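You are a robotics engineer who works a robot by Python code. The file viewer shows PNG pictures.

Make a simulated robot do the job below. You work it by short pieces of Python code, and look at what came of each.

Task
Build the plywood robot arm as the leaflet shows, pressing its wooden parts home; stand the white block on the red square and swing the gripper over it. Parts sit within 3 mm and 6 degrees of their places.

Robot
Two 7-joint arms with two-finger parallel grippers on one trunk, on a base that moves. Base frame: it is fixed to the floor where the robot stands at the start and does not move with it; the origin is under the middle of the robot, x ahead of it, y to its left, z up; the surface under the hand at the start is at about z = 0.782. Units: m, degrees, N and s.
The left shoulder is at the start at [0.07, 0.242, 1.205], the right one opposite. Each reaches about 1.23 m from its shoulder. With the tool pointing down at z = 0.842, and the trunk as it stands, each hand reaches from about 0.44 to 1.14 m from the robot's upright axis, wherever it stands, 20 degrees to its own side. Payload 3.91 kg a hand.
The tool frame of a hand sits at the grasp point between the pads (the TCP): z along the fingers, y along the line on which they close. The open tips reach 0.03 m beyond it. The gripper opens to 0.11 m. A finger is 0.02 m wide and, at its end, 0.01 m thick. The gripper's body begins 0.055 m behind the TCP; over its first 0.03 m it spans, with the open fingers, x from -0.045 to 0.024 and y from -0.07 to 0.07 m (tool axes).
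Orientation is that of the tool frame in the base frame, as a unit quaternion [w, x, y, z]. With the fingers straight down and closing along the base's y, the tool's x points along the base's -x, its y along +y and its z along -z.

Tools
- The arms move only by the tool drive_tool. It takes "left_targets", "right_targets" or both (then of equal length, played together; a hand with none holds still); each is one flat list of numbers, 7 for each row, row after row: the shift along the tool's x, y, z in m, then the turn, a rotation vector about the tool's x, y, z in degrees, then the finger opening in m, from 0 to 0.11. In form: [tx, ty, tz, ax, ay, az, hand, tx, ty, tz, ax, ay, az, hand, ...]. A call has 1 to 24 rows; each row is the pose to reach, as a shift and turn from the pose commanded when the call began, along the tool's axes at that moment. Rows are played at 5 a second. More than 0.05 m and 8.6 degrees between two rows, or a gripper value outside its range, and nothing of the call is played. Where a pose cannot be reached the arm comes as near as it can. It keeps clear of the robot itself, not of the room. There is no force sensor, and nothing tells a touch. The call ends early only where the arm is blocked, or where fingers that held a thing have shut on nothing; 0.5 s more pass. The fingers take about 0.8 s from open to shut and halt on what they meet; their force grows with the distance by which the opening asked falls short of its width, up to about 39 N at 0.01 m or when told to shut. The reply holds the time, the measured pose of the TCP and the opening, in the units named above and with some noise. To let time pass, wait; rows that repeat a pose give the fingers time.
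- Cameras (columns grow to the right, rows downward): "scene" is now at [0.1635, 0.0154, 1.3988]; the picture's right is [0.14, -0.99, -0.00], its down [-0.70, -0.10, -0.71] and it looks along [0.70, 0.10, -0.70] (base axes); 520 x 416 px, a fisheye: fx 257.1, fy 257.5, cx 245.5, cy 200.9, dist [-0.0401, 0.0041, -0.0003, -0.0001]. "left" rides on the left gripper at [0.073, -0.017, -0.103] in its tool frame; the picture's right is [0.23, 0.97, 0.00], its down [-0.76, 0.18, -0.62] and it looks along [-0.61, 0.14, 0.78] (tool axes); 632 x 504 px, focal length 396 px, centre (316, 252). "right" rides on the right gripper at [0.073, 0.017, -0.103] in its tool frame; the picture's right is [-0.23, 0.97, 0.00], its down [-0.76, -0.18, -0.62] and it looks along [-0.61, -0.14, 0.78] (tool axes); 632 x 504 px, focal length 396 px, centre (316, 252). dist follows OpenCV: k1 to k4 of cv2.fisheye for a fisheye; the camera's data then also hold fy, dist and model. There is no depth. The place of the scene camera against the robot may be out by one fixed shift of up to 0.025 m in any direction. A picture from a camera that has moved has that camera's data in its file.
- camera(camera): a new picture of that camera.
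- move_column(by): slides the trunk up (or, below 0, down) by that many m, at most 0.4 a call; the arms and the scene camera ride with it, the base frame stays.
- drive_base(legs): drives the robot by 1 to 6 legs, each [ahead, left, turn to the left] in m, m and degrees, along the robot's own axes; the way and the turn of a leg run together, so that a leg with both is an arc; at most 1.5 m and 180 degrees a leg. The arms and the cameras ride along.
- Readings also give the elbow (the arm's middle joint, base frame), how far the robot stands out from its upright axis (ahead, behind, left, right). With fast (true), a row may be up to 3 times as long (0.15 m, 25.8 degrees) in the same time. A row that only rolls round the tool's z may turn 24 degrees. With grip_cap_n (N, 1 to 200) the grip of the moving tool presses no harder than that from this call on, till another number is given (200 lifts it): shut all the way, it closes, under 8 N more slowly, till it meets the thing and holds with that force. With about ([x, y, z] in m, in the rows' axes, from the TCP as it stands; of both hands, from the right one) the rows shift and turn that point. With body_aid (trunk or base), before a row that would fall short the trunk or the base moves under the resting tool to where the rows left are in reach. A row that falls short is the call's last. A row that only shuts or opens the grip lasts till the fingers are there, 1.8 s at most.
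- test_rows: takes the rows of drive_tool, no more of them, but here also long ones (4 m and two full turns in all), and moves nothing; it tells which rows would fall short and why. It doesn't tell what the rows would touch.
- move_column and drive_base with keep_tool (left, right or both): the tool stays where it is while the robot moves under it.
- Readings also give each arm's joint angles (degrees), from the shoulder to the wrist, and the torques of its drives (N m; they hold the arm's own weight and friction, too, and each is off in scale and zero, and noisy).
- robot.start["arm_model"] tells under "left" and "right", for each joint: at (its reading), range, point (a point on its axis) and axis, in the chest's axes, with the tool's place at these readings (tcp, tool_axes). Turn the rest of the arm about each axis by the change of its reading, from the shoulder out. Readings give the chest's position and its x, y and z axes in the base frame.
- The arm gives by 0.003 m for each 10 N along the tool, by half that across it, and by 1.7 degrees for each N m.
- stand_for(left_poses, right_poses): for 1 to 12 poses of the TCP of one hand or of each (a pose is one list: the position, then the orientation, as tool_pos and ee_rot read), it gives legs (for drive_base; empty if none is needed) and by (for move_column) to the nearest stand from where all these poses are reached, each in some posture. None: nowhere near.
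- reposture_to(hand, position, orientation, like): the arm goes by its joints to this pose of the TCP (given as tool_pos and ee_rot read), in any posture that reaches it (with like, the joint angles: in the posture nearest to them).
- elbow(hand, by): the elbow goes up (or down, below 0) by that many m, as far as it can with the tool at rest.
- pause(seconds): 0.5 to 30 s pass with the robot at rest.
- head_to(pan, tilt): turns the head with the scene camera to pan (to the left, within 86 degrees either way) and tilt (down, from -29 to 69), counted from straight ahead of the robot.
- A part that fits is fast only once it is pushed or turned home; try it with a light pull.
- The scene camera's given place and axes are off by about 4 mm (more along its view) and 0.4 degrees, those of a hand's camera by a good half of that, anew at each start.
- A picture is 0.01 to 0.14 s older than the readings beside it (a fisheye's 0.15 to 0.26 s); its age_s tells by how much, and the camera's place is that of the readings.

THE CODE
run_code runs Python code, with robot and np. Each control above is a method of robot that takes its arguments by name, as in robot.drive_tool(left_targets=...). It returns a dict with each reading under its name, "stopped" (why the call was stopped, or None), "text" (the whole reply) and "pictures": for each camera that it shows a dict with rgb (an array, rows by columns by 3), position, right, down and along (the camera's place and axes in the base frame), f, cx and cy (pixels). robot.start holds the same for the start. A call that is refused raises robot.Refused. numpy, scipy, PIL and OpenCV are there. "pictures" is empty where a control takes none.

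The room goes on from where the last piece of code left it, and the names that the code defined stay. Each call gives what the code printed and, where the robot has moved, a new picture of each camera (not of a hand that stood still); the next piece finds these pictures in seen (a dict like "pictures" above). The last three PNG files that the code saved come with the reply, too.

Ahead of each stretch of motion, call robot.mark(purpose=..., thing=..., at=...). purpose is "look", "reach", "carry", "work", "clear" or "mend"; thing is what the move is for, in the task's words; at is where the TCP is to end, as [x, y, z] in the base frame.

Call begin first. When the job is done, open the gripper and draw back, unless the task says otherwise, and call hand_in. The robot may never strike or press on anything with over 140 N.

Request:
begin()

```text
The code runs in /workdir/runs/start0.
t: 0.0
left_tool_pos: [0.8012, 0.3825, 1.014]
left_ee_rot: [-0.001, -0.001, 1.0, -0.001]
left_grip_width: 0.1102
left_joint angles: [54.7, 47.1, -38.3, 99.1, 68.2, -115.4, 36.1]
left_joint torques: [56.15, 18.25, 18.08, 6.81, -0.07, 0.1, 0.4]
left_elbow: [0.4017, 0.6227, 1.007]
right_tool_pos: [0.6656, -0.1553, 1.1309]
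right_ee_rot: [-0.001, 0.0, 1.0, -0.001]
right_grip_width: 0.1099
right_joint angles: [85.1, 45.2, -69.7, 117.8, -85.6, 106.4, -107.3]
right_joint torques: [43.78, -5.31, 17.2, 3.55, -0.31, -0.42, 0.69]
right_elbow: [0.4767, -0.6026, 1.1862]
trunk travel left (down, up): [-0.65, 0.29]
robot x, y, heading: [0.0036, -0.0033, 0.0]
stands out: [0.867, 0.27, 0.724, 0.69]
chest position: [0.0108, 0.001, 1.2044]
chest axes: [[1.0, 0.0, -0.0097], [0.0, 1.0, -0.0008], [0.0097, 0.0008, 1.0]]
head pan, tilt: [8.1, 44.1]
at 0 s; pictures: scene, right, left
```

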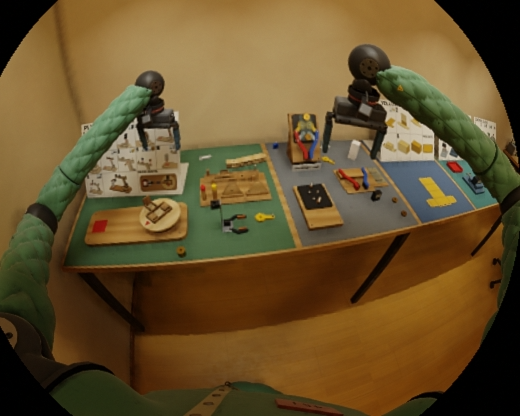

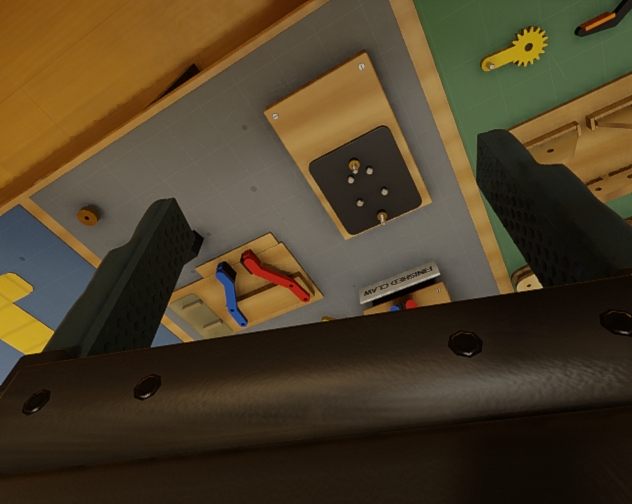

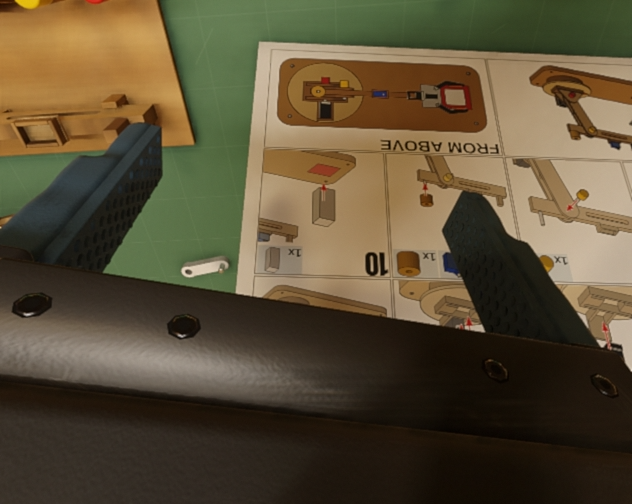

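```python
import numpy as np, cv2, json
from PIL import Image
S=robot.start
print(S.keys())
print(json.dumps(S['arm_model'],default=lambda o: np.array(o).tolist())[:4000])
for k,p in S['pictures'].items():
    print(k,{a:(b if a!='rgb' else b.shape) for a,b in p.items()})
def crop(p,x0,y0,x1,y1,s,name,rot=False):
    im=p['rgb'] if isinstance(p,dict) else p
    c=Image.fromarray(np.array(im)[y0:y1,x0:x1].astype(np.uint8)).resize((int((x1-x0)*s),int((y1-y0)*s)),Image.LANCZOS)
    if rot: c=c.rotate(180)
    c.save(name)
crop(S['pictures']['scene'],60,110,310,280,5,'a.png')
crop(S['pictures']['left'],0,0,632,400,2,'b.png',True)
```

```text
dict_keys(['stopped', 'text', 't', 'left_tool_pos', 'left_ee_rot', 'left_grip_width', 'left_joint angles', 'left_joint torques', 'left_elbow', 'right_tool_pos', 'right_ee_rot', 'right_grip_width', 'right_joint angles', 'right_joint torques', 'right_elbow', 'trunk travel left (down, up)', 'robot x, y, heading', 'stands out', 'chest position', 'chest axes', 'head pan, tilt', 'pictures', 'arm_model'])
{"left": {"at": [54.72, 47.06, -38.33, 99.07, 68.21, -115.44, 36.12], "range": [[-66.0, 170.0], [-23.0, 147.0], [-147.0, 147.0], [2.0, 144.0], [-164.0, 164.0], [-115.0, 115.0], [-172.0, 172.0]], "point": [[0.0583, 0.1548, 0.0015], [0.0583, 0.2415, 0.0015], [0.1491, 0.3603, -0.0613], [0.3915, 0.6219, -0.1937], [0.5321, 0.5611, -0.135], [0.777, 0.3801, 0.015], [0.778, 0.3802, -0.04]], "axis": [[0.0, -1.0, -0.0008], [0.5696, -0.0007, 0.8219], [-0.5599, -0.7324, 0.3874], [0.1187, -0.5337, -0.8373], [-0.7214, 0.5331, -0.442], [-0.5894, -0.8077, -0.0121], [-0.0183, -0.0016, 0.9998]], "slides": [false, false, false, false, false, false, false], "tcp": [0.7805, 0.3804, -0.1749], "tool_axes": [[-0.9998, 0.0001, -0.0183], [0.0001, 1.0, 0.0016], [0.0183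, 0.0016, -0.9998]]}, "right": {"at": [85.14, 45.16, -69.67, 117.81, -85.57, 106.39, -107.34], "range": [[-66.0, 170.0], [-23.0, 147.0], [-147.0, 147.0], [2.0, 144.0], [-164.0, 164.0], [-115.0, 115.0], [-172.0, 172.0]], "point": [[0.0583, -0.1569, 0.0012], [0.0583, -0.2435, 0.0011], [0.1724, -0.3585, -0.0076], [0.4642, -0.6024, -0.0168], [0.5441, -0.468, 0.0326], [0.6396, -0.1572, 0.1303], [0.6406, -0.1572, 0.0753]], "axis": [[0.0, -1.0, -0.0008], [-0.075, 0.0008, -0.9972], [0.7032, -0.709, -0.0535], [-0.1753, -0.2458, 0.9533], [0.2813, 0.9154, 0.2878], [-0.9542, 0.2987, -0.0174], [0.0184, 0.0005, -0.9998]], "slides": [false, false, false, false, false, false, false], "tcp": [0.6431, -0.1572, -0.0597], "tool_axes": [[-0.9998, 0.0006, -0.0184], [0.0006, 1.0, 0.0005], [0.0184, 0.0005, -0.9998]]}}
scene {'position': array([0.1635, 0.0154, 1.3988]), 'right': array([ 1.409e-01, -9.900e-01, -5.000e-04]), 'down': array([-0.6961, -0.0987, -0.7112]), 'along': array([ 0.704 ,  0.1006, -0.703 ]), 'f': 257.1, 'cx': 245.5, 'cy': 200.9, 'fy': 257.5, 'dist': array([-0.0401,  0.0041, -0.0003, -0.0001]), 'model': 'fisheye', 'age_s': 0.248, 'rgb': (416, 520, 3)}
right {'position': array([ 0.5912, -0.139 ,  1.2338]), 'right': array([ 0.2269,  0.9739, -0.001 ]), 'down': array([ 0.7633, -0.1772,  0.6213]), 'along': array([ 0.6048, -0.1418, -0.7836]), 'f': 396.4, 'cx': 316.0, 'cy': 252.0, 'age_s': 0.107, 'rgb': (504, 632, 3)}
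left {'position': array([0.7284, 0.3652, 1.1167]), 'right': array([-2.261e-01,  9.741e-01, -6.000e-04]), 'down': array([0.7619, 0.1772, 0.623 ]), 'along': array([ 0.607 ,  0.1404, -0.7822]), 'f': 396.4, 'cx': 316.0, 'cy': 252.0, 'age_s': 0.114, 'rgb': (504, 632, 3)}
at 0 s; pictures: a.png, b.png
```

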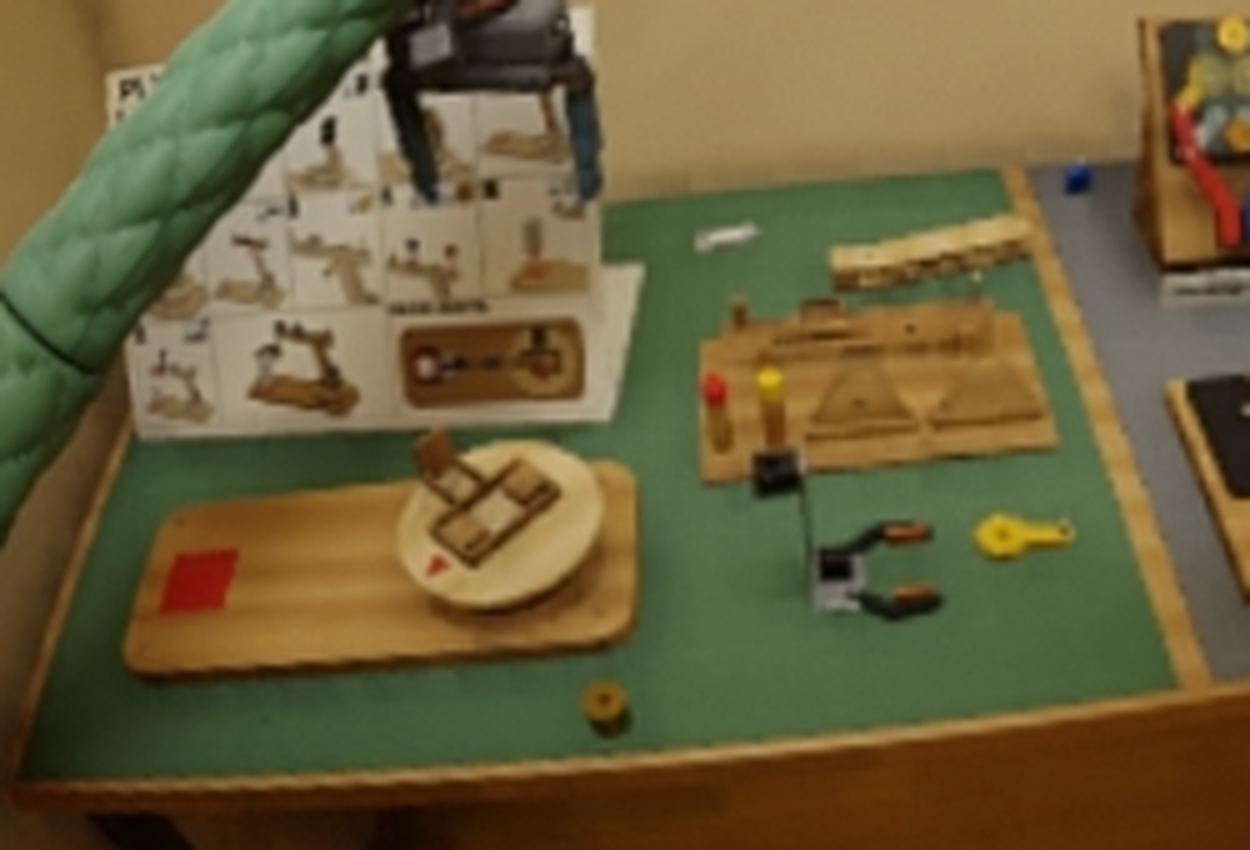

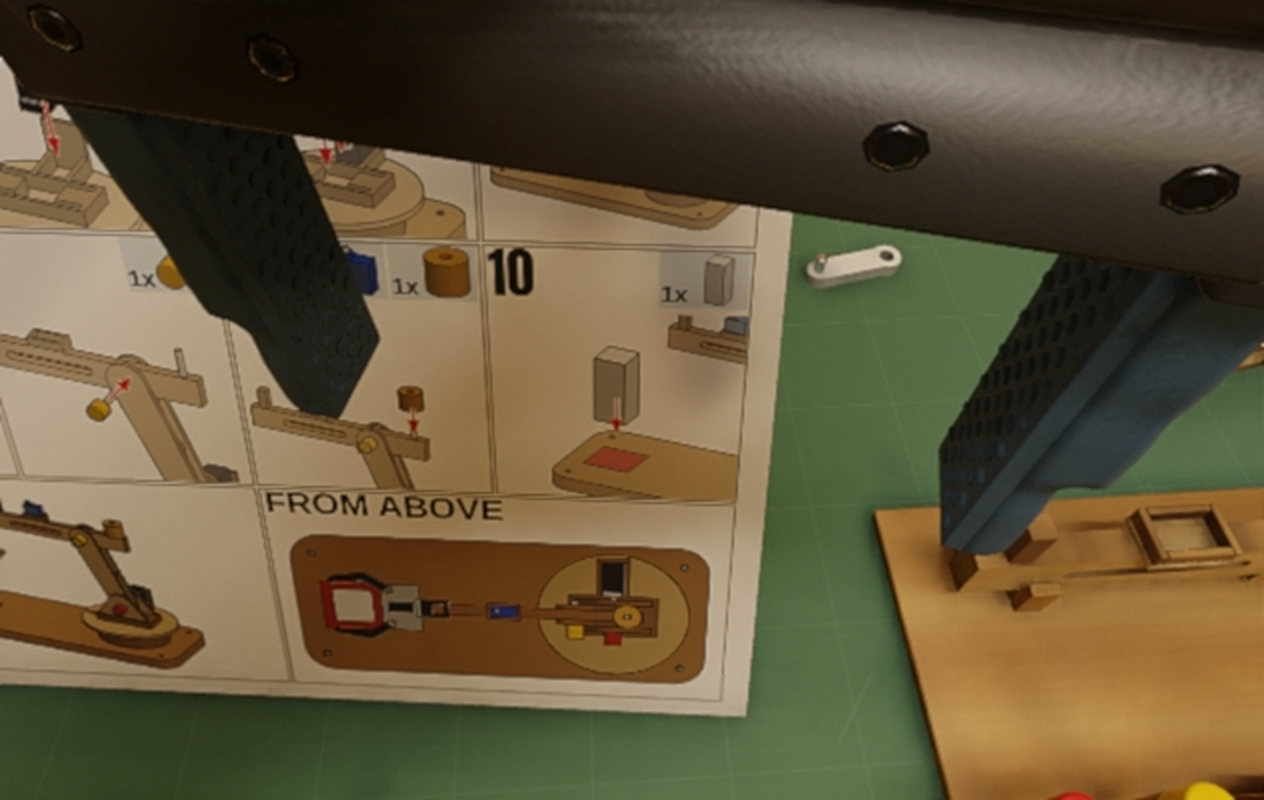

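```python
from scipy.spatial.transform import Rotation as Rot, Slerp
np.set_printoptions(precision=4,suppress=True,linewidth=160)
def ray(p,u,v):
    if p.get('model')=='fisheye':
        K=np.array([[p['f'],0,p['cx']],[0,p['fy'],p['cy']],[0,0,1]])
        xd=(u-p['cx'])/p['f']; yd=(v-p['cy'])/p['fy']; td=np.hypot(xd,yd); k=p['dist']; t=td
        for _ in range(20): t=td/(1+k[0]*t**2+k[1]*t**4+k[2]*t**6+k[3]*t**8)
        s=np.sin(t)/max(td,1e-9); d=np.array([xd*s,yd*s,np.cos(t)])
    else:
        d=np.array([(u-p['cx'])/p['f'],(v-p['cy'])/p['f'],1.]); d/=np.linalg.norm(d)
    return np.array(p['position']), d[0]*np.array(p['right'])+d[1]*np.array(p['down'])+d[2]*np.array(p['along'])
def onz(p,u,v,z):
    o,d=ray(p,u,v); return o+d*(z-o[2])/d[2]
def proj(p,X):
    X=np.atleast_2d(np.array(X,float))-np.array(p['position'])
    x=X@np.array(p['right']); y=X@np.array(p['down']); z=X@np.array(p['along'])
    if p.get('model')=='fisheye':
        r=np.hypot(x,y); t=np.arctan2(r,z); k=p['dist']; td=t*(1+k[0]*t**2+k[1]*t**4+k[2]*t**6+k[3]*t**8)
        s=td/np.maximum(r,1e-9); return np.stack([p['cx']+p['f']*x*s,p['cy']+p['fy']*y*s],-1)
    return np.stack([p['cx']+p['f']*x/z,p['cy']+p['f']*y/z],-1)
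def tri(obs):
    A=np.zeros((3,3)); b=np.zeros(3)
    for p,u,v in obs:
        o,d=ray(p,u,v); M=np.eye(3)-np.outer(d,d); A+=M; b+=M@o
    X=np.linalg.solve(A,b)
    return X,[np.round(proj(p,X)[0]-[u,v],1) for p,u,v in obs]
P={}
P['s0']=S['pictures']['scene'];P['l0']=S['pictures']['left'];P['r0']=S['pictures']['right']
s0=P['s0']
def A(x,y): return (60+x/5-0.4,110+y/5-0.4)
for n,(x,y) in dict(leafBL=(138,440),leafBR=(612,420),red=(200,580),boardFL=(125,675),boardFR=(635,645),boardBR=(635,462),disc=(500,525),weight=(605,710),trayFL=(703,485),trayFR=(1058,450),trayBL=(700,342),trayBR=(1020,313),grip=(840,595),yg=(1000,540),blue=(1077,185),white=(728,237),tableFL=(15,790),tableF=(1200,695),matBR=(1003,170)).items():
    print(n,onz(s0,*A(x,y),0.782))
print(tri([(s0,*A(612,420)),(P['l0'],259,42)]))
print(tri([(s0,*A(700,342)),(P['l0'],194,145)]))
print(tri([(s0,*A(480,178)),(P['l0'],391,278)]))
```

```text
leafBL [0.7097 0.7433 0.782 ]
leafBR [0.786  0.3353 0.782 ]
red [0.5867 0.595  0.782 ]
boardFL [0.4966 0.6135 0.782 ]
boardFR [0.5945 0.2583 0.782 ]
boardBR [0.7471 0.3051 0.782 ]
disc [0.6754 0.3817 0.782 ]
weight [0.5447 0.2628 0.782 ]
trayFL [0.7326 0.2513 0.782 ]
trayFR [0.7999 0.017  0.782 ]
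trayBL [0.8794 0.2944 0.782 ]
trayBR [0.9474 0.0565 0.782 ]
grip [0.6529 0.1414 0.782 ]
yg [0.7121 0.0481 0.782 ]
blue [1.1402 0.0219 0.782 ]
white [1.0182 0.3095 0.782 ]
tableFL [0.3873 0.6567 0.782 ]
tableF [ 0.6059 -0.0823  0.782 ]
matBR [1.1546 0.0897 0.782 ]
(array([0.7996, 0.3387, 0.7712]), [array([ 0.8, -0.4]), array([ 3.6, -2.1])])
(array([0.8925, 0.2948, 0.7762]), [array([ 1., -1.]), array([ 4.6, -3.9])])
(array([0.8947, 0.4578, 0.9148]), [array([ 0.3, -0.2]), array([ 1.9, -0.7])])
at 0 s; pictures: none, as the robot has not moved
```

```python
R0=np.diag([-1.,1,-1])
def q2R(q): return Rot.from_quat([q[1],q[2],q[3],q[0]]).as_matrix()
def R2q(R):
    q=Rot.from_matrix(R).as_quat(); return [q[3],q[0],q[1],q[2]]
def Rz(a): return Rot.from_euler('z',a,degrees=True).as_matrix()
def Ry(a): return Rot.from_euler('y',a,degrees=True).as_matrix()
def Rx(a): return Rot.from_euler('x',a,degrees=True).as_matrix()
def ori(yaw=0,tilt=0,roll=0): return Rz(yaw)@Ry(-tilt)@Rx(roll)@R0
CMD={h:[np.array(S[h+'_tool_pos'],float),q2R(S[h+'_ee_rot']),0.11] for h in('left','right')}
LAST=dict(S)
def meas(h,r=None):
    r=r or LAST; return np.array(r[h+'_tool_pos']),q2R(r[h+'_ee_rot'])
def path(h,wps,v=0.04,w=7.5,start=None):
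    # wps: list of (pos,R,grip[,v]); None keeps the value; gives absolute rows
    p,R,g=start or CMD[h]; out=[]
    for wp in wps:
        p1=p if wp[0] is None else np.array(wp[0],float); R1=R if wp[1] is None else wp[1]; g1=g if wp[2] is None else wp[2]
        vv=wp[3] if len(wp)>3 else v
        rv=Rot.from_matrix(R.T@R1).as_rotvec()
        n=int(max(1,np.ceil(np.linalg.norm(p1-p)/vv-1e-6),np.ceil(np.degrees(np.linalg.norm(rv))/w-1e-6)))
        for i in range(1,n+1):
            s=i/n; out.append((p+(p1-p)*s,R@Rot.from_rotvec(rv*s).as_matrix(),g+(g1-g)*s))
        p,R,g=p1,R1,g1
    return out
def rel(h,rows):
    p0,Rc,_=CMD[h]; f=[]
    for p,R,g in rows:
        f+=list(Rc.T@(p-p0))+list(np.degrees(Rot.from_matrix(Rc.T@R).as_rotvec()))+[float(np.clip(g,0,0.11))]
    return [float(x) for x in f]
def report(h):
    p,R=meas(h); c=CMD[h]
    print(h,'pos',p,'err mm',np.round((p-c[0])*1000,1),'rot err',np.round(np.degrees(Rot.from_matrix(R@c[1].T).as_rotvec()),2),'grip',LAST[h+'_grip_width'],'\n   q',LAST[h+'_joint angles'],'tau',LAST[h+'_joint torques'],'t',LAST['t'])
def play(rowsd,quiet=False,**kw):
    global LAST
    n=max(len(r) for r in rowsd.values())
    rowsd={h:r+[r[-1]]*(n-len(r)) for h,r in rowsd.items()}
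    for i in range(0,n,24):
        r=robot.drive_tool(**{h+'_targets':rel(h,rs[i:i+24]) for h,rs in rowsd.items()},**kw)
        LAST={**LAST,**r}
        if r['stopped']:
            print('STOPPED',r['stopped']); print(r['text'])
            for h,rs in rowsd.items():
                p,R=meas(h); CMD[h]=[p,R,rs[i:i+24][-1][2]]
            raise RuntimeError('stopped')
        for h,rs in rowsd.items(): CMD[h]=list(rs[i:i+24][-1])
    if not quiet:
        for h in rowsd: report(h)
    return r
def go(h,wps,v=0.04,w=7.5,**kw): return play({h:path(h,wps,v,w)},**kw)
def test(h,wps):
    p,R,g=CMD[h]; rows=[]
    for wp in wps:
        p=p if wp[0] is None else np.array(wp[0],float); R=R if wp[1] is None else wp[1]; g=g if wp[2] is None else wp[2]
        rows.append((p,R,g))
    r=robot.test_rows(**{h+'_targets':rel(h,rows)}); print(r['text']); return r
def cam(c,name=None):
    r=robot.camera(camera=c); p=r['pictures'][c]
    if name: P[name]=p
    return p
tgt=[0.745,0.53,1.04]
r=test('left',[(tgt,ori(0,28),None)])
print(r.keys())
r=robot.camera(camera='left'); print(r['text'])
```

```text
every row is in reach
dict_keys(['stopped', 'text', 'every row is in reach', 'pictures'])
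taken
at 0 s; pictures: scene
```

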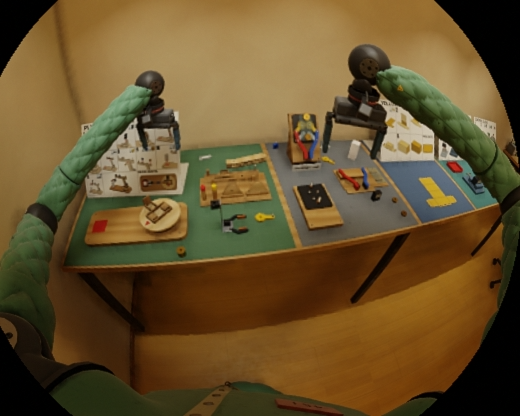

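```python
tgt=[0.755,0.535,1.06]
robot.mark(purpose='look',thing='leaflet',at=tgt)
r=go('left',[(tgt,ori(0,36),None)])
p=cam('left','l1')
crop(p,0,0,632,360,2.5,'a.png',True)
```

```text
STOPPED stopped in row 2 (left hand): the arm was blocked; the commanded pose is now the measured one
t: 0.8
left_tool_pos: [0.7995, 0.3821, 1.0155]
left_ee_rot: [0.014, 0.001, 1.0, -0.003]
left_grip_width: 0.1102
left_joint angles: [54.7, 48.2, -38.8, 100.1, 68.5, -113.3, 36.3]
left_joint torques: [50.81, 25.79, 18.91, 6.11, 0.07, 0.14, 0.28]
left_elbow: [0.3942, 0.6313, 1.0108]
right_tool_pos: [0.6651, -0.1577, 1.1297]
right_ee_rot: [-0.001, 0.0, 1.0, 0.0]
right_grip_width: 0.1099
right_joint angles: [85.1, 45.2, -69.7, 117.8, -85.6, 106.4, -107.4]
right_joint torques: [44.07, -4.23, 16.59, 3.48, -0.26, -0.41, 0.69]
right_elbow: [0.4767, -0.6026, 1.1862]
left joints allow a turn about the tool's z of: [210.0, -130.0]
trunk travel left (down, up): [-0.65, 0.29]
robot x, y, heading: [0.0036, -0.0033, 0.0]
stands out: [0.86, 0.27, 0.729, 0.693]
chest position: [0.0119, 0.0001, 1.2049]
chest axes: [[1.0, 0.0002, -0.0098], [-0.0002, 1.0, 0.0012], [0.0098, -0.0012, 1.0]]
head pan, tilt: [8.1, 44.1]
stopped in row 2 (left hand): the arm was blocked; the commanded pose is now the measured one
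Traceback (most recent call last):
  File "code4", line 4, in <module>
    r=go('left',[(tgt,ori(0,36),None)])
  File "code3", line 50, in go
    def go(h,wps,v=0.04,w=7.5,**kw): return play({h:path(h,wps,v,w)},**kw)
                                            ~~~~^^^^^^^^^^^^^^^^^^^^^^^^^^
  File "code3", line 45, in play
    raise RuntimeError('stopped')
RuntimeError: stopped
at 1 s; pictures: scene
```

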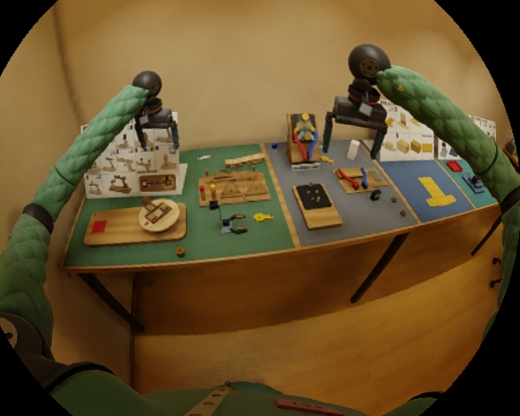

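```python
s=cam('scene','s1')
crop(s,0,0,520,416,2.5,'a.png')
crop(s,40,250,200,416,6,'b.png')
for uv in [(134,335),(134,360),(134,385),(200,325),(300,308),(352,303),(143,331)]: print(uv,onz(s,*uv,0))
for uv in [(64,268),(76,232),(86,200),(300,249),(411,229),(265,143),(180,151)]: print(uv,onz(s,*uv,0.782))
```

```text
(134, 335) [0.3914 0.6967 0.    ]
(134, 360) [0.2409 0.6508 0.    ]
(134, 385) [0.0919 0.6109 0.    ]
(200, 325) [0.555  0.3288 0.    ]
(300, 308) [ 0.7375 -0.2204  0.    ]
(352, 303) [ 0.7834 -0.5482  0.    ]
(143, 331) [0.4333 0.6491 0.    ]
(64, 268) [0.3885 0.65   0.782 ]
(76, 232) [0.5389 0.687  0.782 ]
(86, 200) [0.6978 0.7418 0.782 ]
(300, 249) [ 0.6049 -0.085   0.782 ]
(411, 229) [ 0.7221 -0.5093  0.782 ]
(265, 143) [1.1644 0.0674 0.782 ]
(180, 151) [1.0551 0.437  0.782 ]
at 1 s; pictures: a.png, b.png
```

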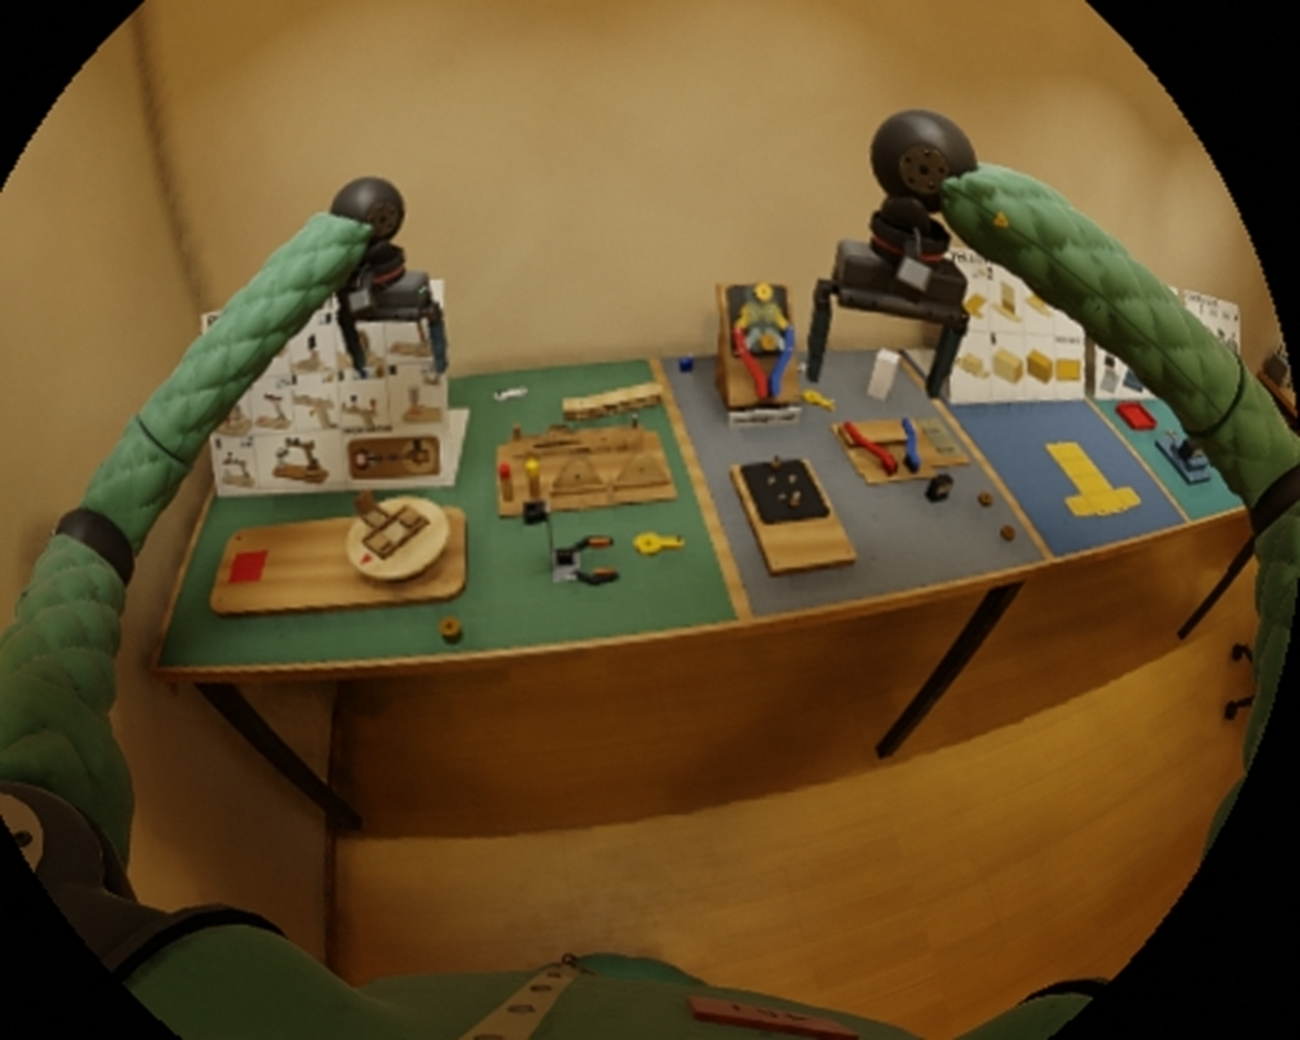

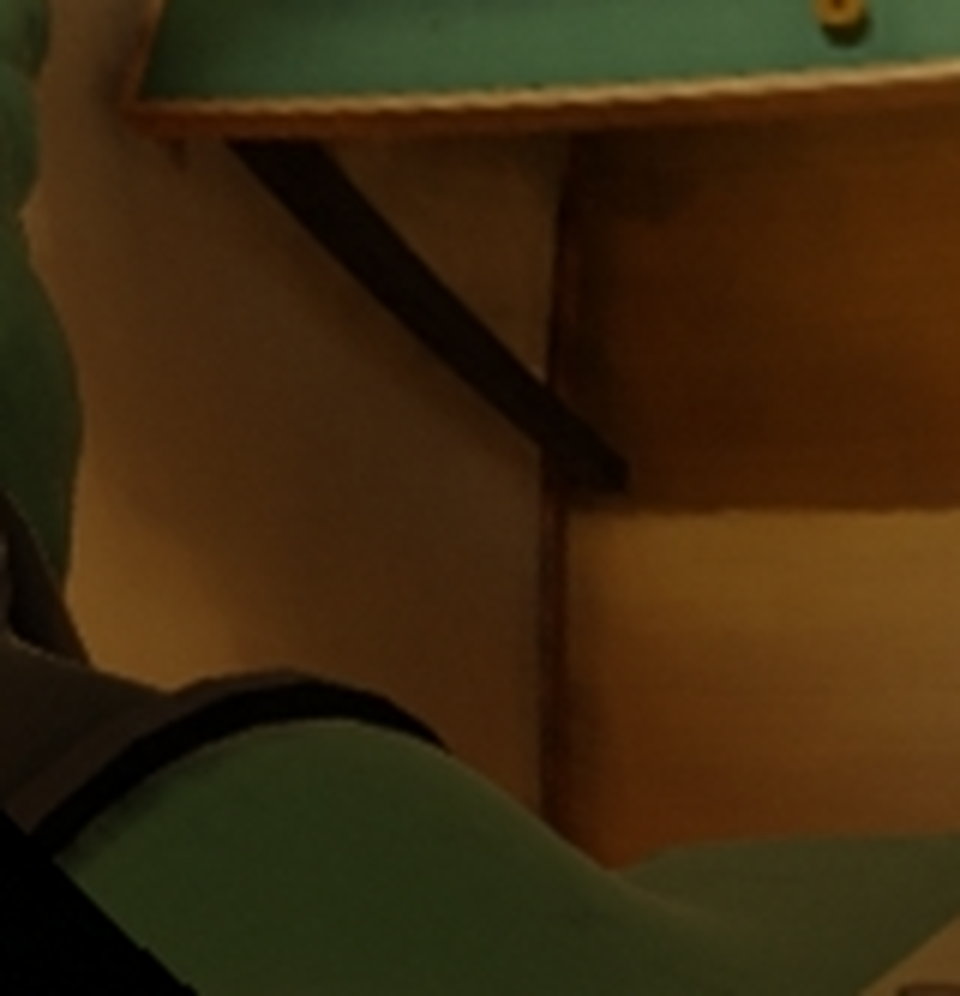

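```python
TH=16.3; RT=Rz(TH)
def T(u,v,z): return RT@np.array([u,v,z],float)
def Ti(p): return RT.T@np.array(p,float)
AM=S['arm_model']
def fk(h,q,chest=None):
    m=AM[h]; R=np.eye(3); t=np.zeros(3); pts=[];axs=[]
    for i in range(7):
        pt=R@np.array(m['point'][i])+t; ax=R@np.array(m['axis'][i]); ax/=np.linalg.norm(ax)
        pts.append(pt);axs.append(ax)
        Q=Rot.from_rotvec(ax*np.radians(q[i]-m['at'][i])).as_matrix()
        R=Q@R; t=Q@(t-pt)+pt
    tcp=R@np.array(m['tcp'])+t; Rt=R@np.array(m['tool_axes']).T
    cp,cR=chest or (np.array(LAST['chest position']),np.array(LAST['chest axes']).T)
    return cR@tcp+cp,cR@Rt,np.array(pts)@cR.T+cp,np.array(axs)@cR.T
for h in('left','right'):
    a=fk(h,LAST[h+'_joint angles']); print(a[0],LAST[h+'_tool_pos'],a[2][3],LAST[h+'_elbow'],Ti(a[2][3]))
print('chair',Ti(onz(s,497,262,0)),Ti(onz(s,492,284,0)))
d=T(0.09,-0.29,0); leg=Rz(-TH/2)@d
print(leg)
robot.mark(purpose='mend',thing='stand clear of the side wall, square to the bench',at=list(T(0.89,0.09,1.015)))
r=robot.drive_base(legs=[[float(leg[0]),float(leg[1]),TH]]); print(r['text']); LAST={**LAST,**r}
```

```text
[0.789  0.3823 1.0238] [0.7995, 0.3821, 1.0155] [0.3951 0.6297 1.0122] [0.3942, 0.6313, 1.0108] [0.556  0.4935 1.0122]
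[ 0.6546 -0.1574  1.1381] [0.6651, -0.1577, 1.1297] [ 0.4758 -0.6025  1.1825] [0.4767, -0.6026, 1.1862] [ 0.2876 -0.7118  1.1825]
chair [ 0.4122 -2.4554  0.    ] [ 0.2576 -2.1744  0.    ]
[ 0.1302 -0.2743  0.    ]
t: 3.4
left_tool_pos: [0.8254, 0.3365, 1.0134]
left_ee_rot: [0.015, -0.144, 0.99, -0.001]
left_grip_width: 0.1102
left_joint angles: [54.7, 48.2, -38.8, 100.0, 68.5, -113.3, 36.2]
left_joint torques: [55.77, 22.32, 17.6, 7.3, 0.21, 0.07, 0.19]
left_elbow: [0.3684, 0.4575, 1.0105]
right_tool_pos: [0.8526, -0.2187, 1.13]
right_ee_rot: [-0.002, -0.143, 0.99, 0.0]
right_grip_width: 0.1099
right_joint angles: [85.1, 45.1, -69.7, 117.7, -85.6, 106.4, -107.4]
right_joint torques: [45.66, -5.49, 17.09, 3.48, -0.13, -0.27, 0.7]
right_elbow: [0.7948, -0.6988, 1.1806]
trunk travel left (down, up): [-0.65, 0.29]
robot x, y, heading: [0.1678, -0.2569, 16.5]
stands out: [0.861, 0.27, 0.731, 0.691]
chest position: [0.181, -0.2556, 1.2039]
chest axes: [[0.9583, 0.2855, -0.01], [-0.2855, 0.9584, -0.0004], [0.0095, 0.0032, 0.9999]]
head pan, tilt: [8.1, 44.1]
at 3 s; pictures: scene, right, left
```

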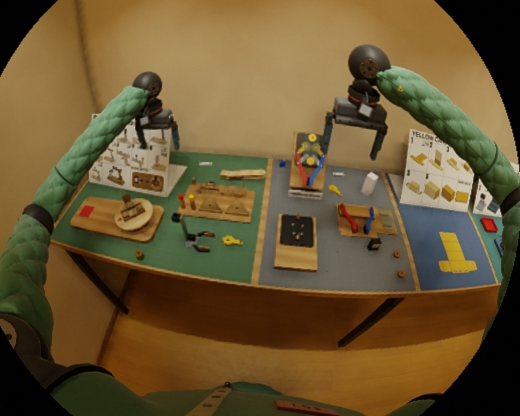

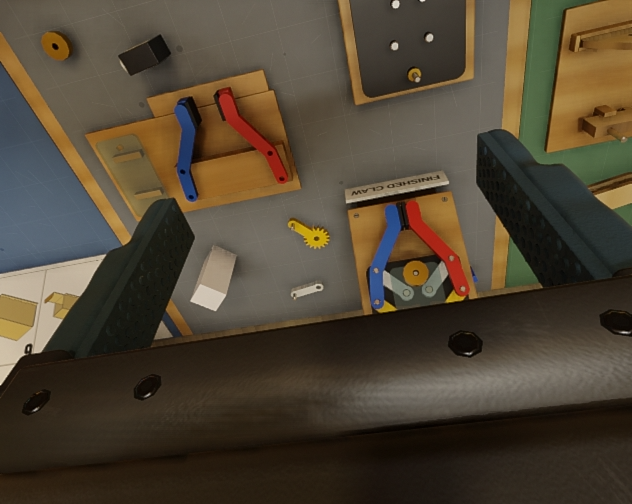

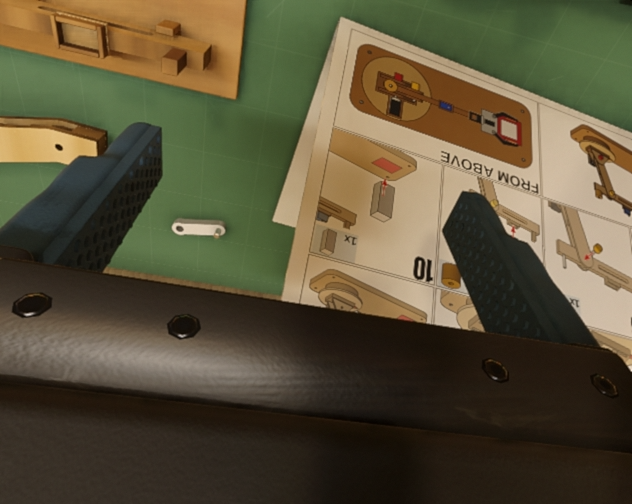

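```python
P['s2']=seen['scene'];P['l2']=seen['left'];P['r2']=seen['right']
def sync(h):
    p,R=meas(h); CMD[h]=[p,R,CMD[h][2]]
sync('left');sync('right')
def simik(h,rows,q=None,verbose=True):
    q=np.array(LAST[h+'_joint angles'] if q is None else q,float)
    a=fk(h,LAST[h+'_joint angles']); off=meas(h)[0]-a[0]
    rng=np.array(AM[h]['range']); out=[]
    for p,R,g in rows:
        for it in range(30):
            t,Rt,pts,axs=fk(h,q)
            e=np.r_[p-off-t,0.3*Rot.from_matrix(R@Rt.T).as_rotvec()]
            if np.linalg.norm(e)<1e-4: break
            J=np.r_[np.cross(axs,t-pts).T,0.3*axs.T]
            dq=np.degrees(J.T@np.linalg.solve(J@J.T+1e-4*np.eye(6),e))
            lim=(q+dq<rng[:,0])|(q+dq>rng[:,1])
            if lim.any():
                J[:,lim]=0; dq=np.degrees(J.T@np.linalg.solve(J@J.T+1e-4*np.eye(6),e))
            q=np.clip(q+dq,rng[:,0],rng[:,1])
        out.append((q.copy(),Ti(pts[3]),np.linalg.norm(e)))
    if verbose:
        print(h,'end q',np.round(q),'elbow(T)',out[-1][1],'max elbow v',max(o[1][1] for o in out),'min elbow z',min(o[1][2] for o in out),'max err',max(o[2] for o in out))
    return out
for n,o in dict(BR=[(P['l0'],259,42),(P['l2'],341,17)],mid=[(P['l0'],391,278),(P['l2'],437,287)],c2=[(P['l0'],385,154),(P['l2'],442,166)],c3=[(P['l0'],506,155),(P['l2'],542,198)],tray=[(P['l0'],194,145),(P['l2'],238,99)]).items(): print(n,tri(o))
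o=simik('left',path('left',[([0.755,0.535,1.06],ori(0,36),None)]))
```

```text
BR (array([0.7973, 0.3374, 0.7903]), [array([-0.4, -0.6]), array([0.2, 0.7])])
mid (array([0.8675, 0.4414, 0.948 ]), [array([-0.1, -0.9]), array([0. , 0.9])])
c2 (array([0.8293, 0.4361, 0.8663]), [array([-0.2, -0.7]), array([0. , 0.8])])
c3 (array([0.8131, 0.5183, 0.863 ]), [array([ 0.1, -0. ]), array([-0.,  0.])])
tray (array([0.8828, 0.2964, 0.8035]), [array([-0.6, -1. ]), array([0.3, 1.3])])
left end q [ 36.  70. -21. 102.  76. -73.   3.] elbow(T) [0.2976 0.4515 1.0675] max elbow v 0.4514612205856418 min elbow z 1.0173935881154121 max err 2.6441718513799497e-05
at 3 s; pictures: none, as the robot has not moved
```

```python
tgt=[0.75,0.49,1.06]
rows=path('left',[(tgt,ori(10,42),None)],v=0.035,w=6)
o=simik('left',rows); print(len(rows))
robot.mark(purpose='look',thing='leaflet',at=tgt)
play({'left':rows[:4]}); e=Ti(LAST['left_elbow']); print(e,o[3][1])
if e[1]<o[3][1][1]+0.02:
    play({'left':rows[4:]}); print(Ti(LAST['left_elbow']))
p=cam('left','l3')
crop(p,0,0,632,360,2.5,'a.png',True)
```

```text
left end q [ 31.  72. -20. 111.  65. -67.  22.] elbow(T) [0.2772 0.4582 1.0736] max elbow v 0.45819261081479773 min elbow z 1.0145823002143937 max err 1.6380564108719296e-05
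7
left pos [0.7799 0.4231 1.0441] err mm [-2.4 -1.1  4.1] rot err [0.03 0.07 0.01] grip 0.1102 
   q [49.5, 64.7, -36.9, 108.7, 66.9, -87.2, 28.9] tau [44.24, 27.34, 19.24, 4.03, -0.25, 0.55, 0.07] t 5.2
[0.3652 0.4272 1.0648] [0.373  0.413  1.0325]
left pos [0.7481 0.4899 1.062 ] err mm [-1.9 -0.1  2. ] rot err [ 0.06  0.48 -0.  ] grip 0.1102 
   q [38.4, 76.3, -30.4, 111.2, 66.7, -63.0, 23.9] tau [33.66, 39.97, 20.24, 2.97, -0.1, 1.06, 0.47] t 6.4
[0.2732 0.4703 1.1124]
at 6 s; pictures: scene, left, a.png
```

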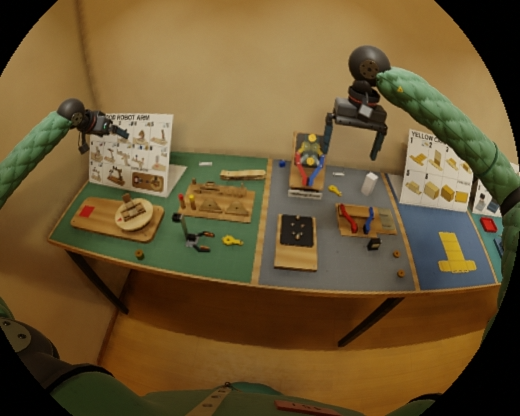

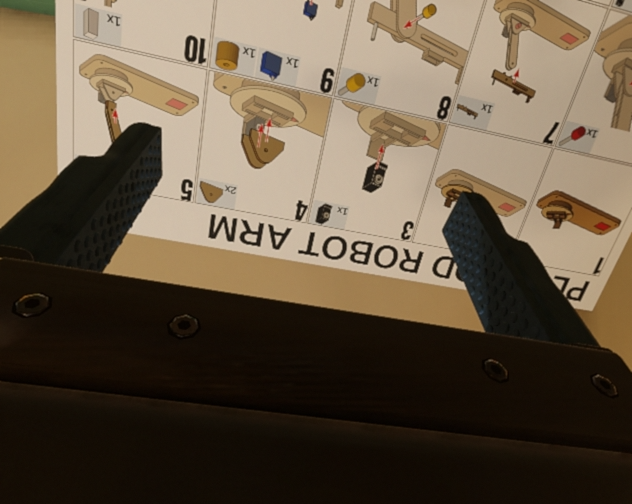

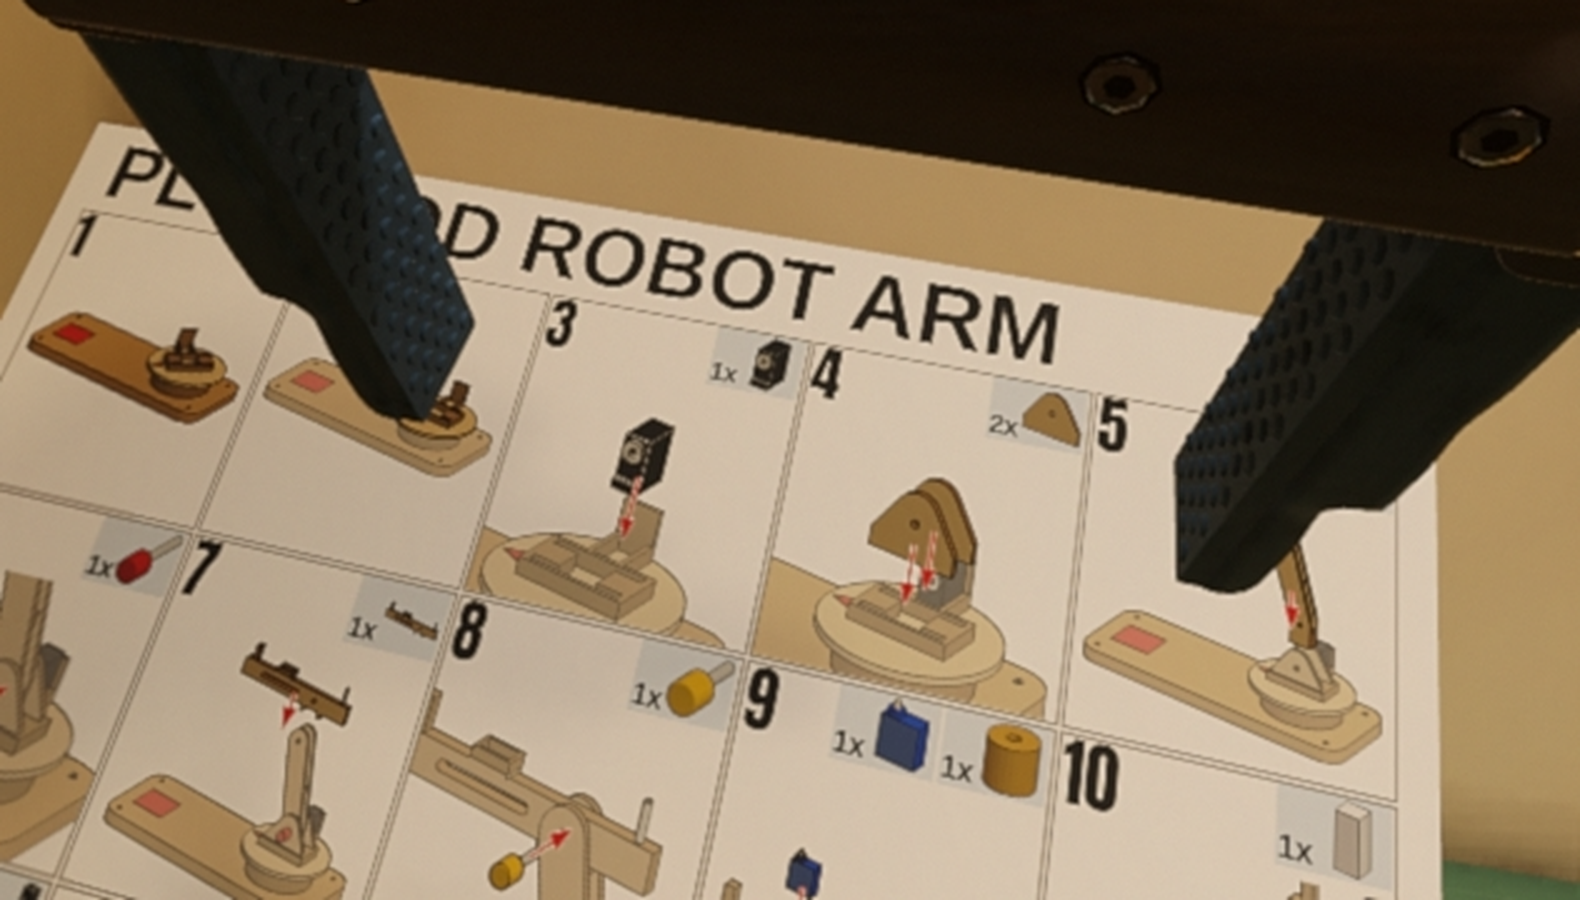

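```python
def avg(c,name=None,n=6):
    ps=[cam(c) for _ in range(n)]
    p=dict(ps[-1]); p['rgb']=np.mean([q['rgb'].astype(float) for q in ps],0).round().astype(np.uint8)
    for k in('position','right','down','along'): p[k]=np.mean([q[k] for q in ps],0)
    p['spread']=np.std([q['position'] for q in ps],0)
    if c!='scene': p['cmd']=[CMD[c][0].copy(),CMD[c][1].copy(),CMD[c][2]]
    p['cam']=c
    if name: P[name]=p
    return p
p=avg('left','l3'); print(p['spread'])
crop(p,60,40,330,220,5,'a.png',True)
crop(p,300,80,632,280,4.5,'b.png',True)
crop(p,300,0,632,160,4.5,'c.png',True)
```

```text
[0. 0. 0.]
at 6 s; pictures: a.png, b.png, c.png
```

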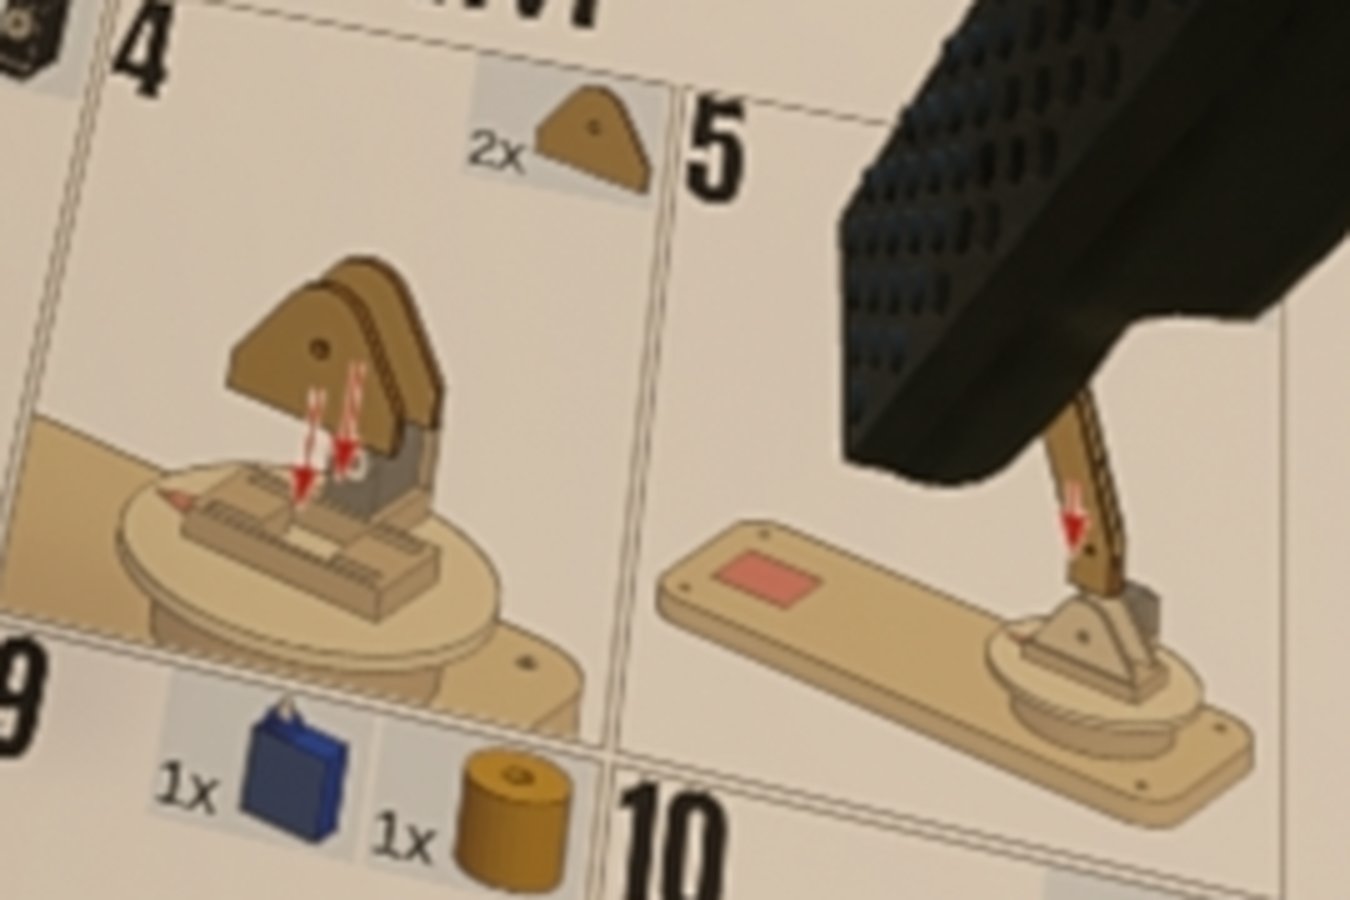

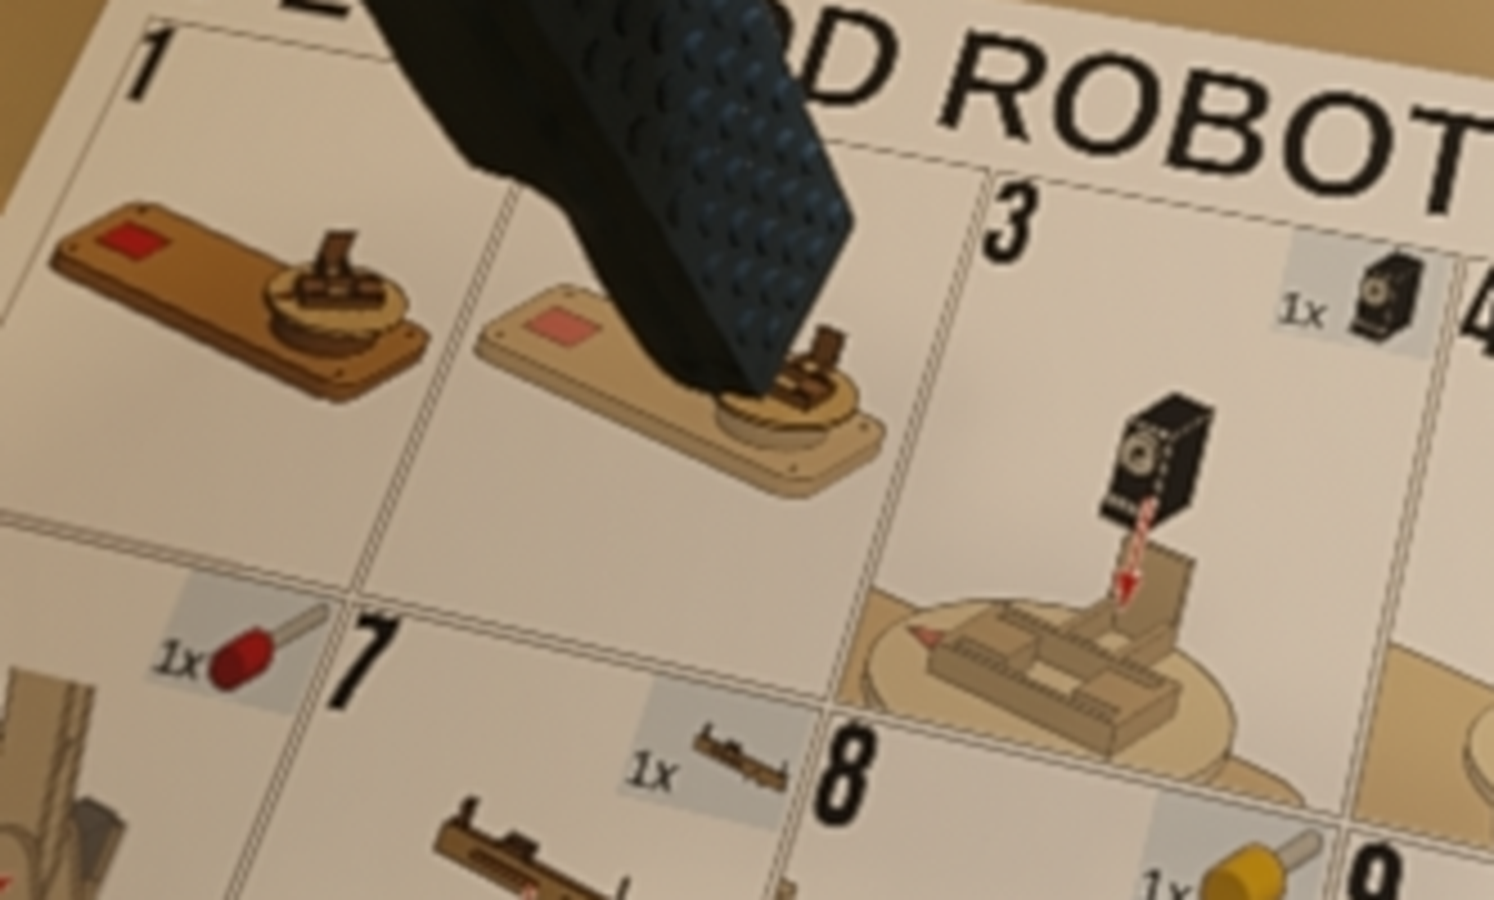

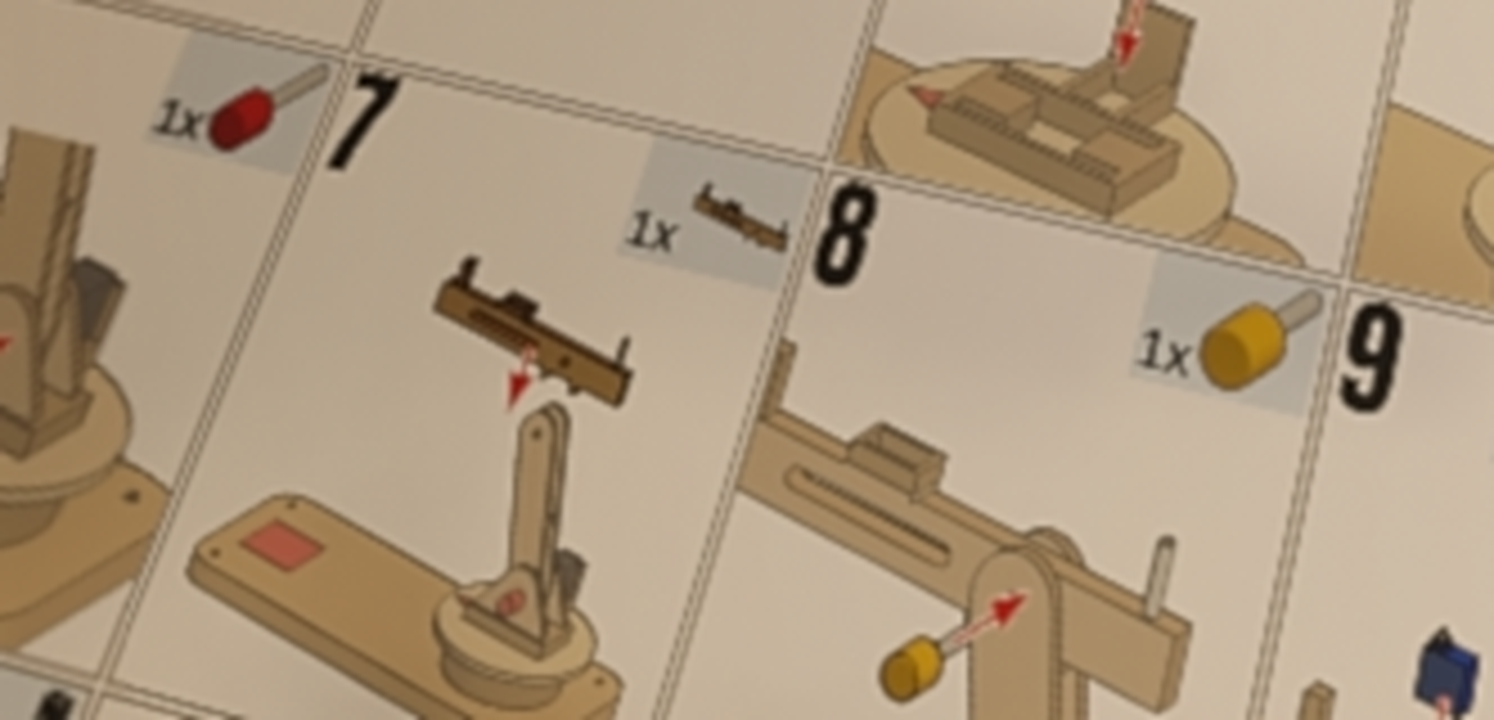

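```python
l3=P['l3']
CAMT={}
for h,k in(('left','l0'),('right','r0')):
    p=P[k]; Rt=q2R(S[h+'_ee_rot']); CAMT[h]=(np.array([0.073,-0.017 if h=='left' else 0.017,-0.103]),Rt.T@np.array([p['right'],p['down'],p['along']]).T)
    print(h,Rt.T@(p['position']-np.array(S[h+'_tool_pos'])),CAMT[h][1].T)
def vcam(h,pos,R):
    t,Rc=CAMT[h]; M=R@Rc
    return dict(position=np.array(pos)+R@t,right=M[:,0],down=M[:,1],along=M[:,2],f=396.4,cx=316.,cy=252.)
mid=np.array([0.8675,0.4414,0.948]); c2=np.array([0.8293,0.4361,0.8663]); c3=np.array([0.8131,0.5183,0.8663])
ex=-(c3-c2); ey=mid-c2
def LP(i,j): return c2+ex*(i-4)+ey*(j-1)
def simview(h,pos,R,polys,base):
    im=(P[base]['rgb']*0.7).astype(np.uint8).copy(); c=vcam(h,pos,R)
    for pl in polys:
        uv=proj(c,pl); cv2.polylines(im,[np.round(uv).astype(np.int32)],True,(255,255,0),1)
    return im
polys=[[LP(i,j),LP(i+1,j),LP(i+1,j+1),LP(i,j+1)] for i in range(5) for j in range(3)]
wr=CMD['left'][0]-0.19*CMD['left'][1][:,2]; print(wr,Ti(wr))
ims=[simview('left',*CMD['left'][:2],polys,'l3')]
for dw,y,t in [((0.01,-0.01,-0.02),15,24),((0.02,-0.02,-0.03),20,26),((0.03,0,-0.04),15,26)]:
    R=ori(y,t); pos=wr+np.array(dw)+0.19*R[:,2]; print(pos); ims.append(simview('left',pos,R,polys,'l3')); simik('left',path('left',[(pos,R,None)]))
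Image.fromarray(np.vstack([np.hstack(ims[:2]),np.hstack(ims[2:])])).save('a.png')
```

```text
left [ 0.073  -0.0174 -0.1025] [[ 0.2242  0.9745 -0.0009]
 [-0.761   0.1744 -0.6249]
 [-0.6088  0.1407  0.7807]]
right [ 0.0746  0.0161 -0.1028] [[-0.2269  0.9739 -0.0014]
 [-0.7621 -0.1784 -0.6225]
 [-0.6064 -0.1402  0.7827]]
[0.6248 0.4679 1.2012] [0.731  0.2738 1.2012]
[0.7094 0.4779 1.0076]
left end q [ 40.  75. -34. 111.  71. -79.  28.] elbow(T) [0.2801 0.4651 1.1014] max elbow v 0.4674803707848741 min elbow z 1.101413335908091 max err 2.05201903649865e-06
[0.7231 0.4764 1.0004]
left end q [ 40.  73. -34. 111.  66. -79.  33.] elbow(T) [0.2907 0.4598 1.0888] max elbow v 0.46575295743667744 min elbow z 1.0888222388730013 max err 3.892627516703288e-06
[0.7352 0.4895 0.9904]
left end q [ 40.  72. -35. 108.  68. -77.  26.] elbow(T) [0.2964 0.4569 1.083 ] max elbow v 0.4648004679953405 min elbow z 1.0829877633581646 max err 1.7180428703126407e-06
at 6 s; pictures: a.png
```

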